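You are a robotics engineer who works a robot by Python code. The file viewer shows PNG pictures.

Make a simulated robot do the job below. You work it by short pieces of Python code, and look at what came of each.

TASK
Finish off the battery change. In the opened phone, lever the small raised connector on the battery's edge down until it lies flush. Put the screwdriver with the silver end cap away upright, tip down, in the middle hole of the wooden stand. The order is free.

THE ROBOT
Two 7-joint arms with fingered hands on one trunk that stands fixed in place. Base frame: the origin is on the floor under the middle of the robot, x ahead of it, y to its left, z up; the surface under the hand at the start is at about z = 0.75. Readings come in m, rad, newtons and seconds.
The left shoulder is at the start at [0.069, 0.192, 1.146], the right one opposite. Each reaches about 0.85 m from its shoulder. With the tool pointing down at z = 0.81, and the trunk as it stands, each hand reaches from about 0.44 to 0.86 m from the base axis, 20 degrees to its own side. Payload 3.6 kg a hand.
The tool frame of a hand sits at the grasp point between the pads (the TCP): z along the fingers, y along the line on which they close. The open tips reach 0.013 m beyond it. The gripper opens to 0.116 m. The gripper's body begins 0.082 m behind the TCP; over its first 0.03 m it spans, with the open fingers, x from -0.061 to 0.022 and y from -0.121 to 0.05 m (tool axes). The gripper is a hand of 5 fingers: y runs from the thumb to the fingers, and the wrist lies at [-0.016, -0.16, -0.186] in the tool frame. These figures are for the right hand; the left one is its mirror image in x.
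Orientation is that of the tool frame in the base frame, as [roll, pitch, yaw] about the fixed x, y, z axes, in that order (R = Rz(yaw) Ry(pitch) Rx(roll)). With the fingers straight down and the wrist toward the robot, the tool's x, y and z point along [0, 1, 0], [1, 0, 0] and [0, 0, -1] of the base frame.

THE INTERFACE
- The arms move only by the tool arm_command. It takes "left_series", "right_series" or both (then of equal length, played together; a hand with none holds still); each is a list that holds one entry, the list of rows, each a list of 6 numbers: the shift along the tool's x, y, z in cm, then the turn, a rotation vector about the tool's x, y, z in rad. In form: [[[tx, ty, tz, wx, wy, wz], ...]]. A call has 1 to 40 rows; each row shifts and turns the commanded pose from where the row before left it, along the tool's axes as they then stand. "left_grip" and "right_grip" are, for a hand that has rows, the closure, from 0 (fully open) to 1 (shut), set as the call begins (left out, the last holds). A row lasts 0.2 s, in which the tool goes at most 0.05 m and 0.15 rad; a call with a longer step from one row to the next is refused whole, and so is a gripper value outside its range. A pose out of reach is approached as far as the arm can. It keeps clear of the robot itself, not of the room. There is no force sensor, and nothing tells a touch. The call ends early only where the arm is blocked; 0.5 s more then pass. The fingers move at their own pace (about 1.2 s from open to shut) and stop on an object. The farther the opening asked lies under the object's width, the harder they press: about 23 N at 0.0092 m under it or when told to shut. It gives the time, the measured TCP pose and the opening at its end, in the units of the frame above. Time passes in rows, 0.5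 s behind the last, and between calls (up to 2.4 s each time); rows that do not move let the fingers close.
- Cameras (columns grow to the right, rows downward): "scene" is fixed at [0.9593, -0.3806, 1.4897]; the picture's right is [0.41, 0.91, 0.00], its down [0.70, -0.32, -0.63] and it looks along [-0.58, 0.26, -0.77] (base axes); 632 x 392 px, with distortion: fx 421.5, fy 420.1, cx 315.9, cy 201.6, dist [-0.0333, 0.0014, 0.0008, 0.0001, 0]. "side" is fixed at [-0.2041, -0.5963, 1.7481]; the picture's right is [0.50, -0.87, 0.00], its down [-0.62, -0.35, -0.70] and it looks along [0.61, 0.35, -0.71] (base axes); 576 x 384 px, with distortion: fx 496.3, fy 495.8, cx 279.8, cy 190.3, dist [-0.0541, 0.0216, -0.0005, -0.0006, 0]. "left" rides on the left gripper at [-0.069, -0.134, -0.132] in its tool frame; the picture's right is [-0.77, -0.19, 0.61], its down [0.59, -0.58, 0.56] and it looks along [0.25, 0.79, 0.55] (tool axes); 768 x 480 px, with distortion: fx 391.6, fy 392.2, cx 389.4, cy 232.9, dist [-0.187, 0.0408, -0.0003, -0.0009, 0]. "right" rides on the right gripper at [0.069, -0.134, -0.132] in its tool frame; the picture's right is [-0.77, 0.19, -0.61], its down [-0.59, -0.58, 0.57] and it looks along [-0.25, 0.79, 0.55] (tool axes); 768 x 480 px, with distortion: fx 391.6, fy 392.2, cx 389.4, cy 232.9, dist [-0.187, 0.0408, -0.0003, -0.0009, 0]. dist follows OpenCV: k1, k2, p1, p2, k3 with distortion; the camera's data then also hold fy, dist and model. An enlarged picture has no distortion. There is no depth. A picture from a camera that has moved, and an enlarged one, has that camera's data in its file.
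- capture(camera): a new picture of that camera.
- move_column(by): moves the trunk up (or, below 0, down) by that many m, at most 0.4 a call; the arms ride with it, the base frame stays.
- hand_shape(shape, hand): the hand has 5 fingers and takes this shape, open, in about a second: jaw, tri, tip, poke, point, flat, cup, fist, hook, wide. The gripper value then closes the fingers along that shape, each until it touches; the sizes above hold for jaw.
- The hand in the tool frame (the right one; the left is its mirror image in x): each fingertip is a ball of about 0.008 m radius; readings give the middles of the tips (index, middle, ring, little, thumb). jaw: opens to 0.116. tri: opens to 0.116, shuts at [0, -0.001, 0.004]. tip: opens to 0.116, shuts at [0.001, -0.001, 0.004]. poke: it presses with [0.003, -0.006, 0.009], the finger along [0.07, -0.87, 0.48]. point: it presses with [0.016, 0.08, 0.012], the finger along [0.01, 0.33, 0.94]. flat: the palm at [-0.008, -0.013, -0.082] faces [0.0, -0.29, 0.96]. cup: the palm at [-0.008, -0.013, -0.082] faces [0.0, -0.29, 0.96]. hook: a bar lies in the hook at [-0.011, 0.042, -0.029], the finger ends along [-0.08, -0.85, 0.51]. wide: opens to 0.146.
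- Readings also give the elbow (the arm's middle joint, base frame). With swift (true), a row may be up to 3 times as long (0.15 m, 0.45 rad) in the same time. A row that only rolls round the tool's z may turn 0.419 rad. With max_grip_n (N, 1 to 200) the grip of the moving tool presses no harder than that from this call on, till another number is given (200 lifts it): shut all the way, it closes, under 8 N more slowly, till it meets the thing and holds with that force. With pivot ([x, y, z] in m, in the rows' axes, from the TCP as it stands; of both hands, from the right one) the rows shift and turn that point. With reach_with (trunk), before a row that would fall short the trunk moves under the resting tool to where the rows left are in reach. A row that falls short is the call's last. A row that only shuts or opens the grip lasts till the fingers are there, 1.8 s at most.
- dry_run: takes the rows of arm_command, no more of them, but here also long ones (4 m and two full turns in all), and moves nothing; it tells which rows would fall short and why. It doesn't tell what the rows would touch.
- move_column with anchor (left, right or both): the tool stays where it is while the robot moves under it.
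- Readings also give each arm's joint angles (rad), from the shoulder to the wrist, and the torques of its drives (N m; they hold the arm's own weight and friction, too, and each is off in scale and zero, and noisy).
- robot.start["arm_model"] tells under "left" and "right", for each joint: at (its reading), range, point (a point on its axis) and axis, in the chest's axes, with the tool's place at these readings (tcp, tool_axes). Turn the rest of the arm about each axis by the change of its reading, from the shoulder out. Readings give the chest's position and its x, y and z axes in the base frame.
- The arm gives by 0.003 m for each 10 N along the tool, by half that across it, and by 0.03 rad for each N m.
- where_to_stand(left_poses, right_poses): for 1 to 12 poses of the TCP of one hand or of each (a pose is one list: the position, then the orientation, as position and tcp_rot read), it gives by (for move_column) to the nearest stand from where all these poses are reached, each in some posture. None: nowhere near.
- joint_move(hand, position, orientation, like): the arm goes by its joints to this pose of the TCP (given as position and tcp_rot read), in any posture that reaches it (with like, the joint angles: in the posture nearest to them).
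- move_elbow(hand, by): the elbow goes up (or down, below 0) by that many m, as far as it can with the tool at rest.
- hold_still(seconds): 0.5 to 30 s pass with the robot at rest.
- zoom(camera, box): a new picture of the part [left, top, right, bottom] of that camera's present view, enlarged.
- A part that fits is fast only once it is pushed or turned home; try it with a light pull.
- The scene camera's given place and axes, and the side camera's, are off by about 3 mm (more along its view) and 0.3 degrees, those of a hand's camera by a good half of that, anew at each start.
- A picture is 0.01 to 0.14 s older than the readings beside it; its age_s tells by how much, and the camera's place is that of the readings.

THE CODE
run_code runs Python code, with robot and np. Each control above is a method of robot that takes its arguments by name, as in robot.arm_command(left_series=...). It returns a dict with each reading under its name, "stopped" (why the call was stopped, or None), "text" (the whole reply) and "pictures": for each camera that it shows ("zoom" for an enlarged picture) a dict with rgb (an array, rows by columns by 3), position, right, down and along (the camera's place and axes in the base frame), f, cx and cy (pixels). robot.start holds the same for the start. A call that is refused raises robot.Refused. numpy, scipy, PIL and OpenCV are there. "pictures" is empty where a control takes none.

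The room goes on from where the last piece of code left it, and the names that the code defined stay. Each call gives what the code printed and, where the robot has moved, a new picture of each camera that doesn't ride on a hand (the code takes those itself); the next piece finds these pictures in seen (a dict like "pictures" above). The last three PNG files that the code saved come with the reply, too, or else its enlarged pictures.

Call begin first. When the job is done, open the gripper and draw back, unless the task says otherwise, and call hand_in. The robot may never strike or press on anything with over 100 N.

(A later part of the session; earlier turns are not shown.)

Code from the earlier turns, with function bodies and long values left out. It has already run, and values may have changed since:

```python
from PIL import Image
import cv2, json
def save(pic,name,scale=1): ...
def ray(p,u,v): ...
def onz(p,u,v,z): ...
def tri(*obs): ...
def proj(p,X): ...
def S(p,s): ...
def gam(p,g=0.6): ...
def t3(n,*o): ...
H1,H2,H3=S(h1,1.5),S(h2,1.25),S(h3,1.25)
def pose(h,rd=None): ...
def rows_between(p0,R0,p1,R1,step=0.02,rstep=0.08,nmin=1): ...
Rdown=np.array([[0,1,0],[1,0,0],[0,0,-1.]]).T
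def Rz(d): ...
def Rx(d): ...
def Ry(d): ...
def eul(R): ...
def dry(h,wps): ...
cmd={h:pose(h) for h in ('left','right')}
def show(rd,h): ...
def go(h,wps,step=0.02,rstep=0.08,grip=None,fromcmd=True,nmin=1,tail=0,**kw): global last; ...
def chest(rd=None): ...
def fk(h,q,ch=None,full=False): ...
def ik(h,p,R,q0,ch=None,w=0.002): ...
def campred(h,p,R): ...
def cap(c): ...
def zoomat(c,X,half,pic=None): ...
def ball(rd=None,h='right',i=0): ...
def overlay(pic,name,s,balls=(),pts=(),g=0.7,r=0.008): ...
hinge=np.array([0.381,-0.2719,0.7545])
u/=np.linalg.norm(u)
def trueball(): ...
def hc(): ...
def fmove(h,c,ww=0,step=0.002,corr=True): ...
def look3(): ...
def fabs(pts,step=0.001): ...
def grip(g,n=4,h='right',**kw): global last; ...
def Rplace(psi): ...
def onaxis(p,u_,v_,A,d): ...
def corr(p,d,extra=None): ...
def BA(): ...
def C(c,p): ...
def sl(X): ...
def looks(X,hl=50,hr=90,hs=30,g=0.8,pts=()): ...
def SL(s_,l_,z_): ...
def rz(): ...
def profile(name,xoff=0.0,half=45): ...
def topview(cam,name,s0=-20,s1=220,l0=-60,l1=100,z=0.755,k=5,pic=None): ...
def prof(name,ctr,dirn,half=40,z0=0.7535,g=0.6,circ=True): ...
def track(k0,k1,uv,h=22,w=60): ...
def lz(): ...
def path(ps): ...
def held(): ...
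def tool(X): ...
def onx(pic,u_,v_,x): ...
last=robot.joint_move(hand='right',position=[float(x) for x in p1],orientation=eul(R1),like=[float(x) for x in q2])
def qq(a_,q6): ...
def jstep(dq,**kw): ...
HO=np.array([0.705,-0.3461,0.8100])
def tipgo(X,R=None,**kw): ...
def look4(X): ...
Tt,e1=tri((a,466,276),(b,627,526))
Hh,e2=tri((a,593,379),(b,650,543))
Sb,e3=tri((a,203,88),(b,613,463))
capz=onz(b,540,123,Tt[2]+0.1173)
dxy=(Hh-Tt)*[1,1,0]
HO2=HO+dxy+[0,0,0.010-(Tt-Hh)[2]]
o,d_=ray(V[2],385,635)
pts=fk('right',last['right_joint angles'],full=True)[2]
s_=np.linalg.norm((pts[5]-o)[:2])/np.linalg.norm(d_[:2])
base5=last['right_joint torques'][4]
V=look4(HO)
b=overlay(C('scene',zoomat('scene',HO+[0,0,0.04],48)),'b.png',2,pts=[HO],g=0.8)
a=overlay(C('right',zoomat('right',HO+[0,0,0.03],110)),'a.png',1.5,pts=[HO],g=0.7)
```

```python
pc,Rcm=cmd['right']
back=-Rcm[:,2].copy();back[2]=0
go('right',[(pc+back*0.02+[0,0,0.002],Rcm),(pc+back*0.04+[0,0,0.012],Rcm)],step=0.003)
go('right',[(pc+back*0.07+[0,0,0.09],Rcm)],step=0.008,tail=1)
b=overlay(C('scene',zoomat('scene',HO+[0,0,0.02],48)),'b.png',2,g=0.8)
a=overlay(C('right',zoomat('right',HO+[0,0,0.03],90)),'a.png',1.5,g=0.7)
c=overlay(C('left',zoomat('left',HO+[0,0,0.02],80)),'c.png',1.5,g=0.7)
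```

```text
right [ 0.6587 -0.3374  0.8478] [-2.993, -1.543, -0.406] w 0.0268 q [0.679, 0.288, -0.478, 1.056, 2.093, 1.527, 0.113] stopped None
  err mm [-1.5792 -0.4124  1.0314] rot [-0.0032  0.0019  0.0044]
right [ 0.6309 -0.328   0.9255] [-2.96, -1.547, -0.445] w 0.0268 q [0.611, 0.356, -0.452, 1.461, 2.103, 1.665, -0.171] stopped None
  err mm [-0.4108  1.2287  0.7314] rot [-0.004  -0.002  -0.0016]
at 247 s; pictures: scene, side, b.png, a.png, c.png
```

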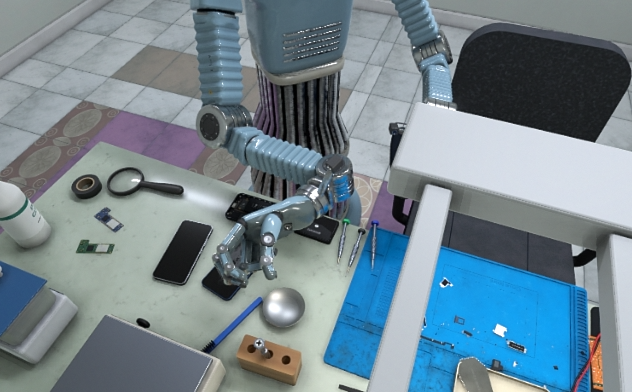

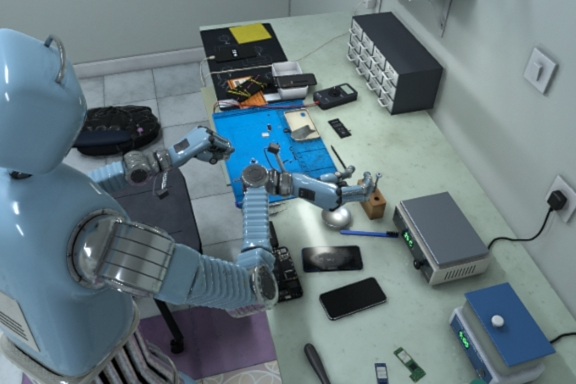

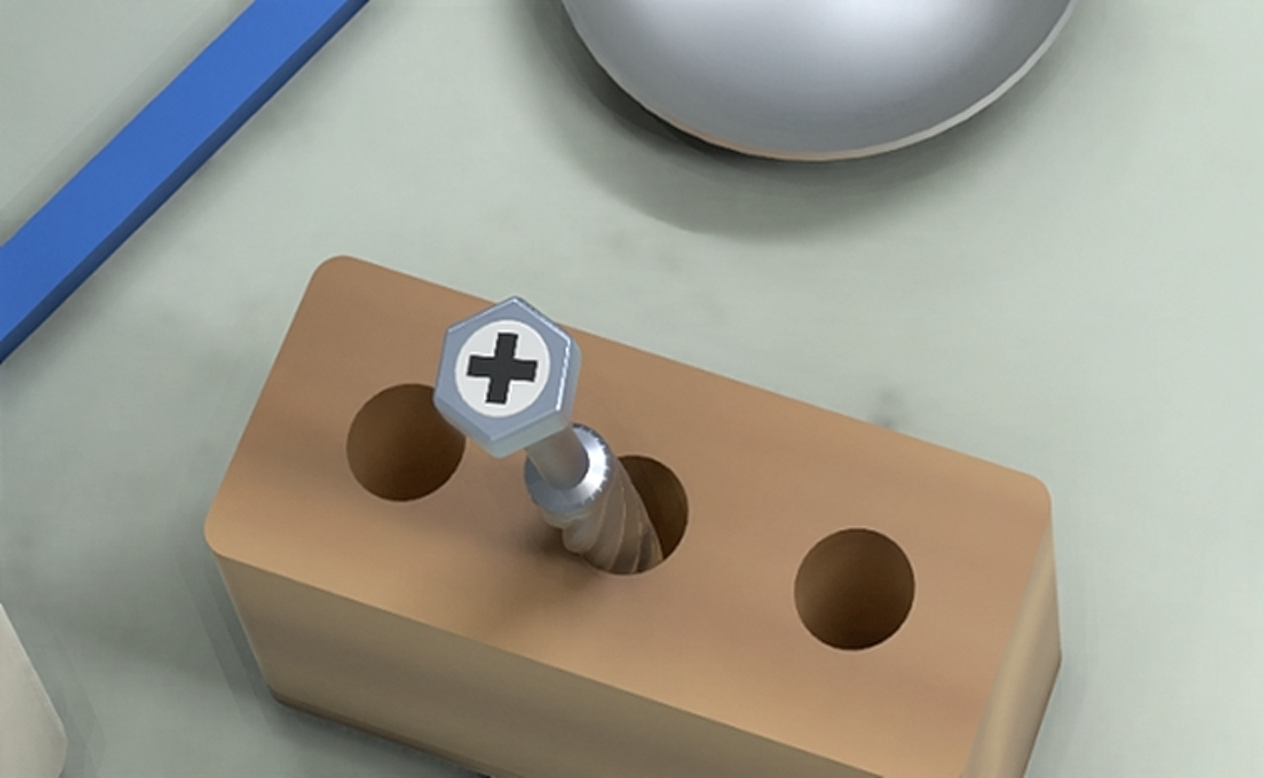

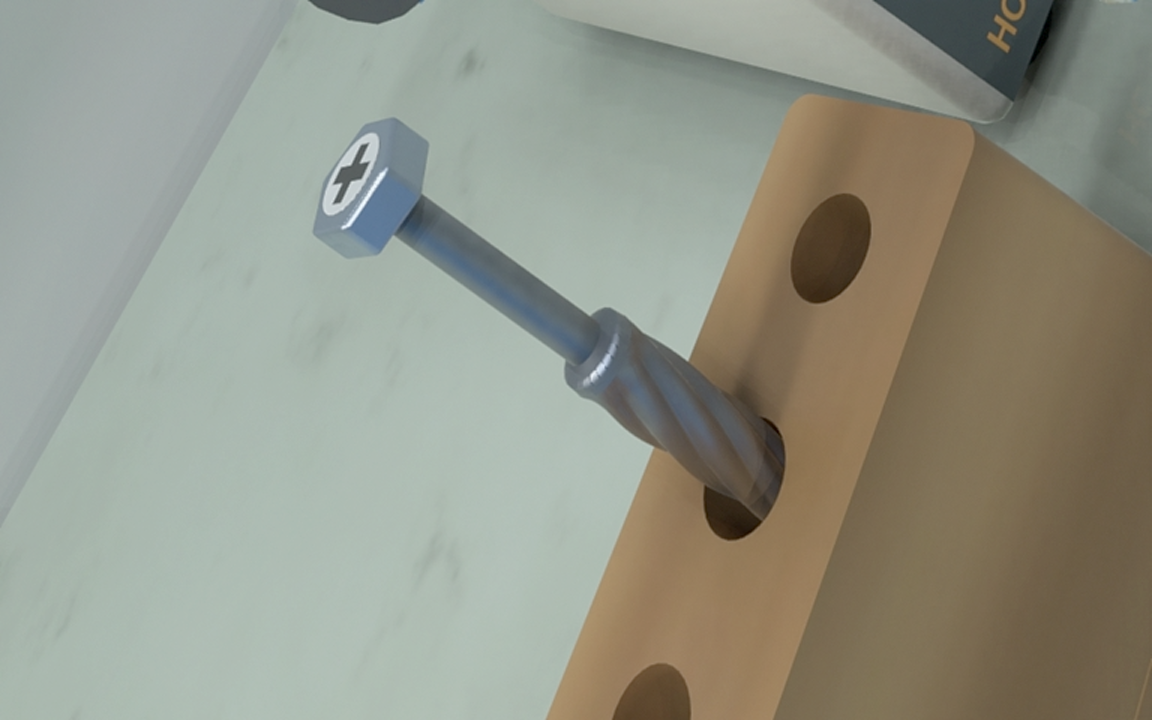

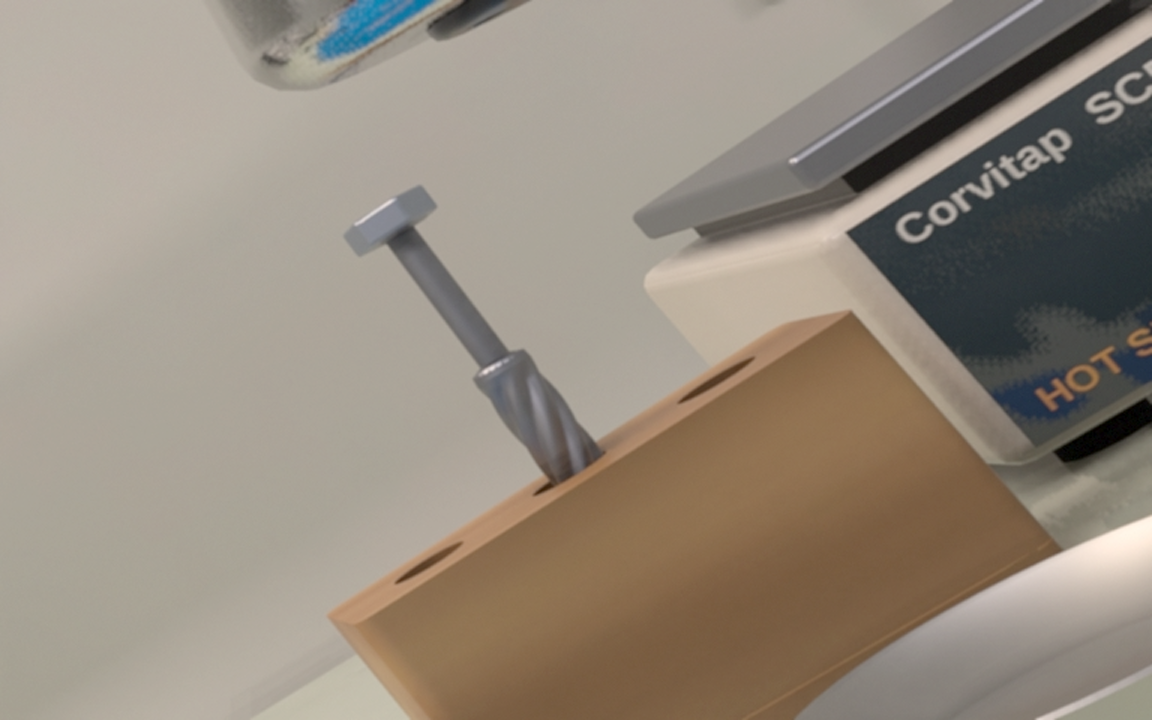

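```python
Cp,e=tri((a,351,174),(b,503,368),(c,383,209));Sh,e2=tri((a,590,352),(b,569,466),(c,497,362));Hm,e3=tri((a,744,479),(b,629,515))
dv=Cp-Sh;dv/=np.linalg.norm(dv);print('cap',Cp,e,'shoulder',Sh,e2,'hole',Hm,e3,'lean',np.degrees(np.arccos(dv[2])),'tip',Cp-dv*0.1175)
print('stand shift',(onz(b,629,515,0.81)-onz(C('scene',H1),468,250,0.81))*1000)
W=[([0.57,-0.38,0.99],Rplace(25)@Ry(10))]
t=dry('right',W);print(t[:100])
if t.startswith('every'): go('right',W,step=0.012,rstep=0.06)
grip(0.0,n=6,max_grip_n=200)
go('left',[([0.55,0.0,0.94],Rz(-37)@Rdown@Rx(-25))],step=0.012,rstep=0.06);print(last['left_elbow'])
last=robot.hand_shape(shape='jaw',hand='left')
last=robot.hold_still(seconds=3)
zs=zoomat('scene',hinge+0.004*u,12);overlay(zs,'a.png',1.6,g=0.5)
s_now=cap('scene');s0=robot.start['pictures']['scene']
Image.fromarray(cv2.resize(((s_now['rgb'].astype(float)+s0['rgb'])/2).astype(np.uint8),None,fx=2,fy=2,interpolation=cv2.INTER_CUBIC)).save('b.png')
overlay(zoomat('side',HO+[-0.05,0.08,0.0],110),'c.png',2,g=0.9);print(last['left_width'],last['right_width'])
```

```text
cap [ 0.7104 -0.3581  0.8748] [0.88, 0.37, 0.57] shoulder [ 0.7094 -0.3533  0.8361] [1.12, 0.62, 0.52] hole [ 0.7087 -0.3476  0.8106] [0.79, 0.79] lean 7.196612488093838 tip [ 0.7073 -0.3437  0.7582]
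stand shift [ 2.7672 -2.0096  0.    ]
every row is in reach
right fingertips at the last pose, as now bent (base frame): [[0.581, -0.397, 
right [ 0.5686 -0.3794  0.9912] [0.034, -1.395, -2.737] w 0.0268 q [0.065, 0.956, -0.269, 2.033, 2.304, 0.955, 0.202] stopped None
  err mm [-1.4  0.6  1.2] rot [-0.0049 -0.0036  0.0017]
0.0 0.1161 [[0.0089, 0.0663, 0.005], [-0.0094, 0.0659, 0.0049], [0.0004, -0.0664, 0.0042]]
left [0.55   0.001  0.9416] [2.703, 0.001, 0.931] w 0.0 q [0.442, 0.4, -0.278, 2.164, 0.522, -0.988, 0.08] stopped None
  err mm [0.  1.  1.6] rot [-0.0022 -0.0012  0.006 ]
[0.1928, 0.2953, 0.8757]
0.1157 0.1161
at 259 s; pictures: scene, side, a.png, b.png, c.png
```

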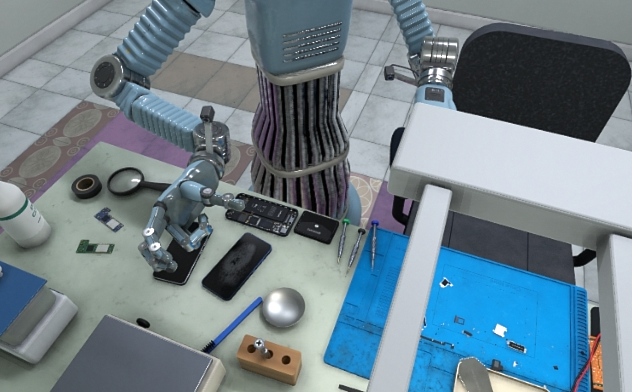

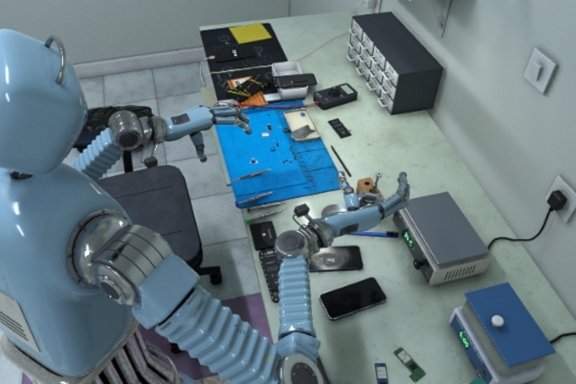

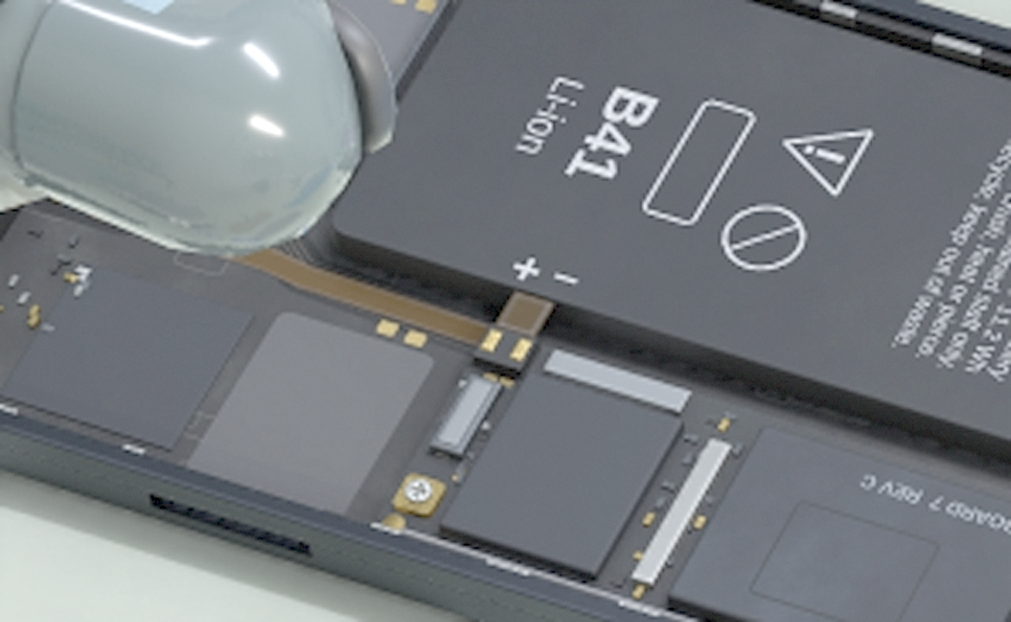

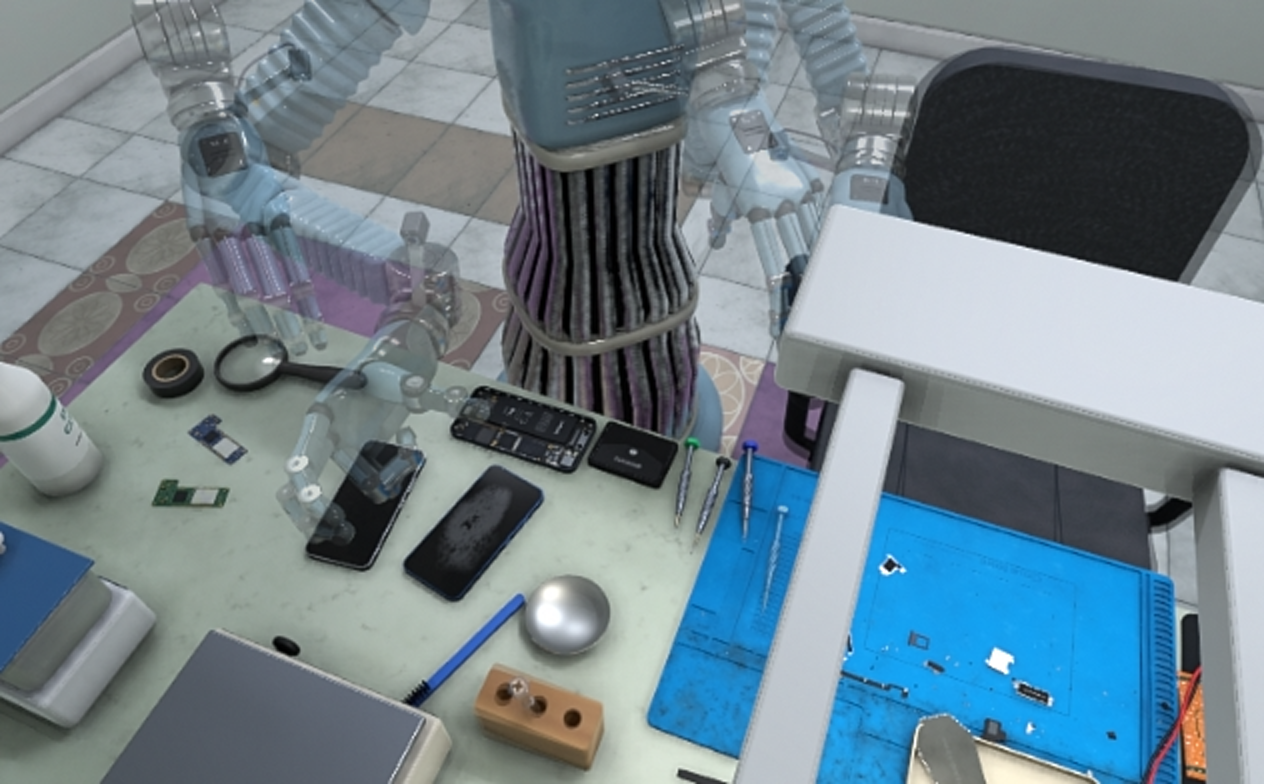

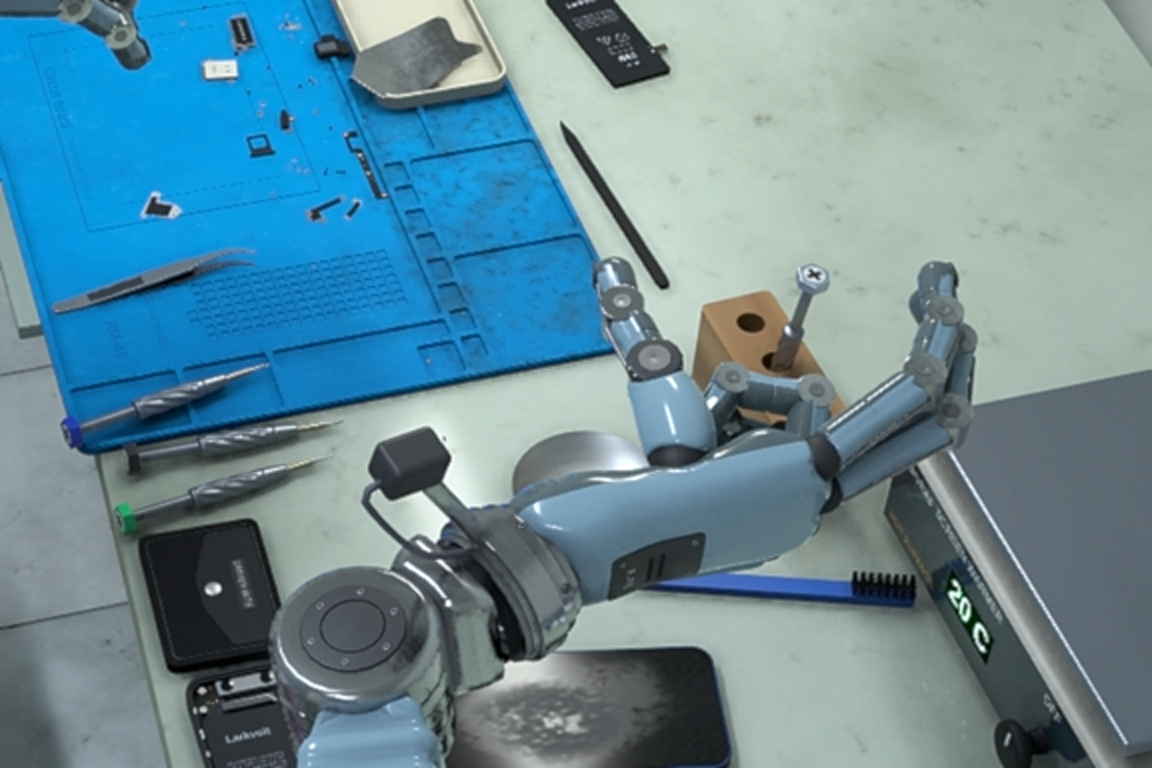

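```python
def crop(pic,box,s): 
    return cv2.resize(gam(pic,0.6)['rgb'][box[1]:box[3],box[0]:box[2]],None,fx=s,fy=s,interpolation=cv2.INTER_CUBIC)
bx=[380,10,632,300]
Image.fromarray(np.hstack([crop(s0,bx,2.6),crop(s_now,bx,2.6)])).save('a.png')
d_now=cap('side');d0=robot.start['pictures']['side'];bx=[60,90,250,370]
Image.fromarray(np.hstack([crop(d0,bx,3),crop(d_now,bx,3)])).save('b.png')
def tr(p0,p1,uv,h=9,w=24):
    g0=cv2.cvtColor(p0['rgb'],cv2.COLOR_RGB2GRAY).astype(np.float32);g1=cv2.cvtColor(p1['rgb'],cv2.COLOR_RGB2GRAY).astype(np.float32)
    u_,v_=uv;T=g0[v_-h:v_+h,u_-h:u_+h];x0,y0=max(0,u_-w),max(0,v_-w)
    M=cv2.matchTemplate(g1[y0:v_+w,x0:u_+w],T,cv2.TM_CCOEFF_NORMED);_,mx,_,(i,j)=cv2.minMaxLoc(M);return (x0+i+h,y0+j+h),round(mx,2)
for nm,p0,p1,uv,z_ in [('back R',s0,s_now,(614,50),0.92),('back L',s0,s_now,(478,30),0.92),('arm post R',s0,s_now,(580,258),0.47),('arm post L',s0,s_now,(400,218),0.47),('seat far',d0,d_now,(170,168),0.47),('seat near',d0,d_now,(203,248),0.47),('caster',d0,d_now,(216,275),0.03),('caster2',d0,d_now,(178,345),0.03)]:
    uv1,m=tr(p0,p1,uv);print(nm,uv,uv1,m,(onz(p1,*uv1,z_)-onz(p0,*uv,z_))*1000)
print(last['left_elbow'],last['left_joint torques'])
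```

```text
back R (614, 50) (621, 52) 0.98 [14.0609  9.304   0.    ]
back L (478, 30) (484, 29) 0.98 [ 2.1333 18.4727 -0.    ]
arm post R (580, 258) (579, 262) 0.97 [  8.6595 -12.9179   0.    ]
arm post L (400, 218) (401, 213) 0.96 [-15.2569  12.9837   0.    ]
seat far (170, 168) (172, 169) 0.93 [ -0.6174 -10.1597   0.    ]
seat near (203, 248) (199, 249) 0.96 [-9.8648  8.8397  0.    ]
caster (216, 275) (215, 275) 0.99 [-2.0945  3.6178  0.    ]
caster2 (178, 345) (179, 333) 0.46 [41.4655 27.4461  0.    ]
[0.1938, 0.2888, 0.8762] [11.81, 1.53, 3.6, 5.6, -0.15, 1.73, 0.02]
at 259 s; pictures: a.png, b.png
```

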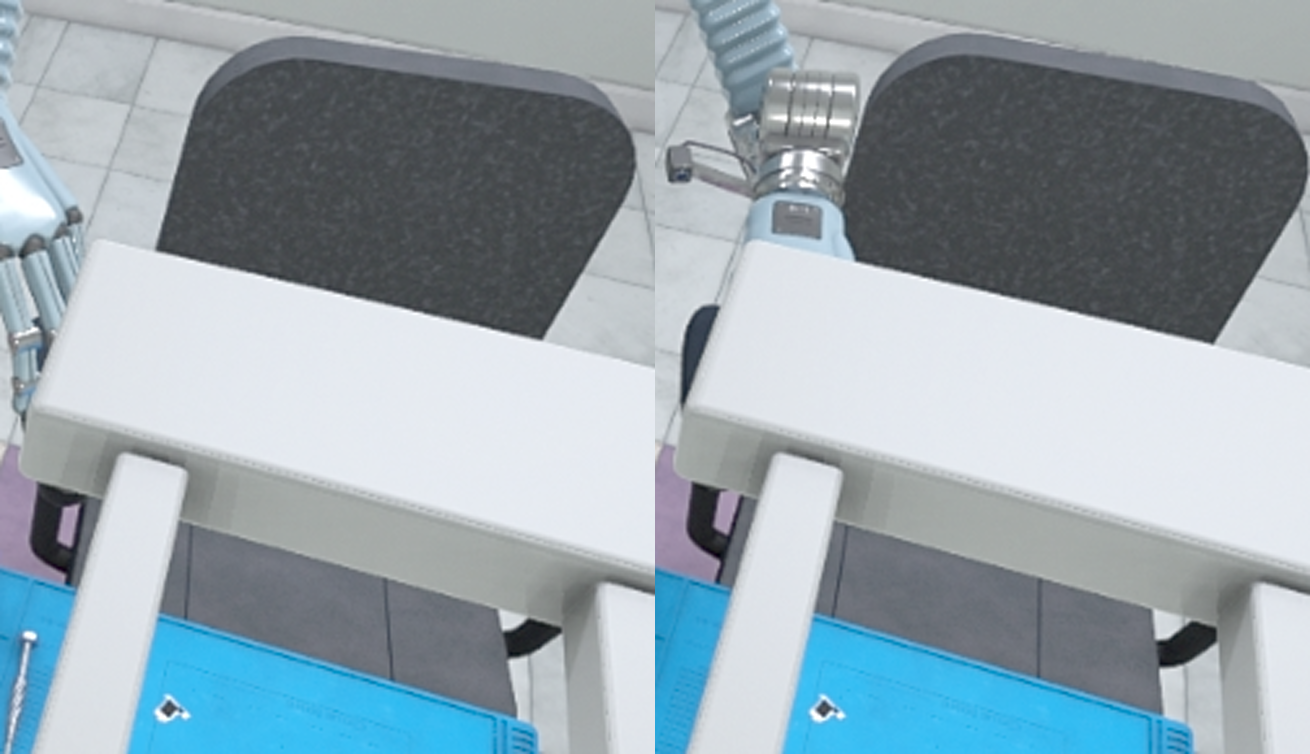

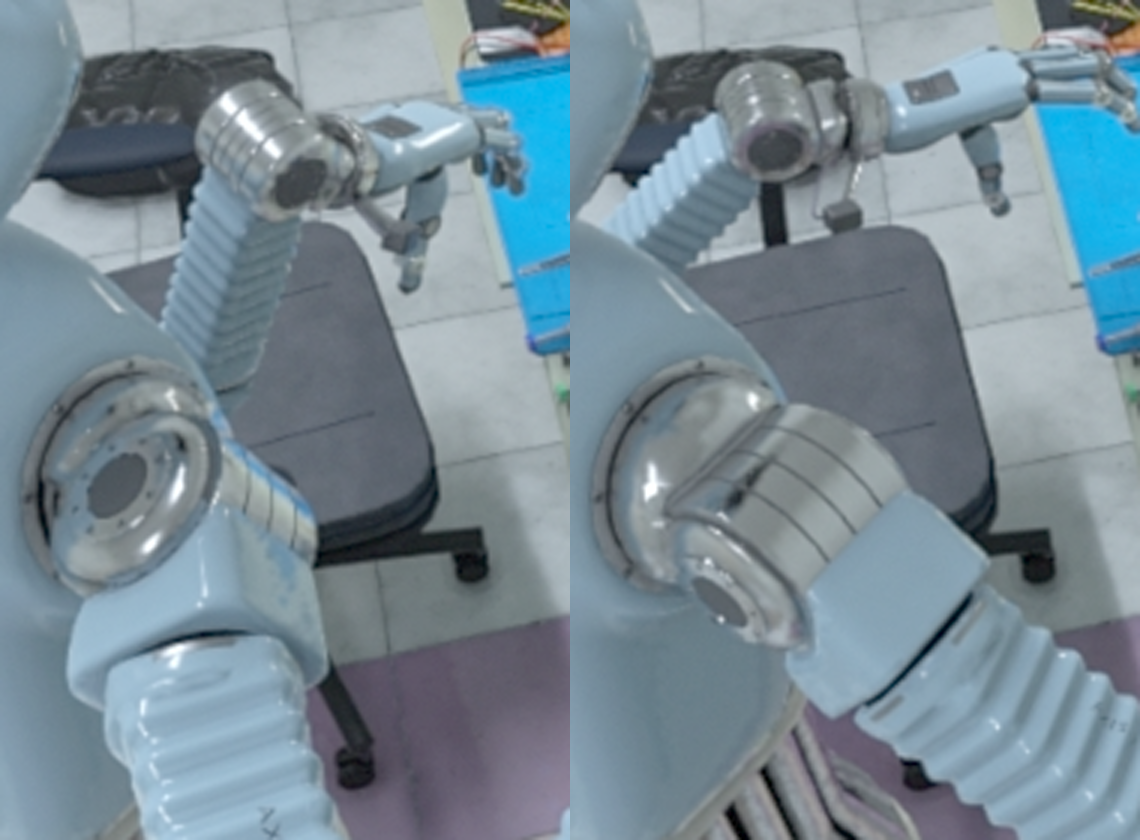

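Request:
hand_in()

```text
Handed in.
```

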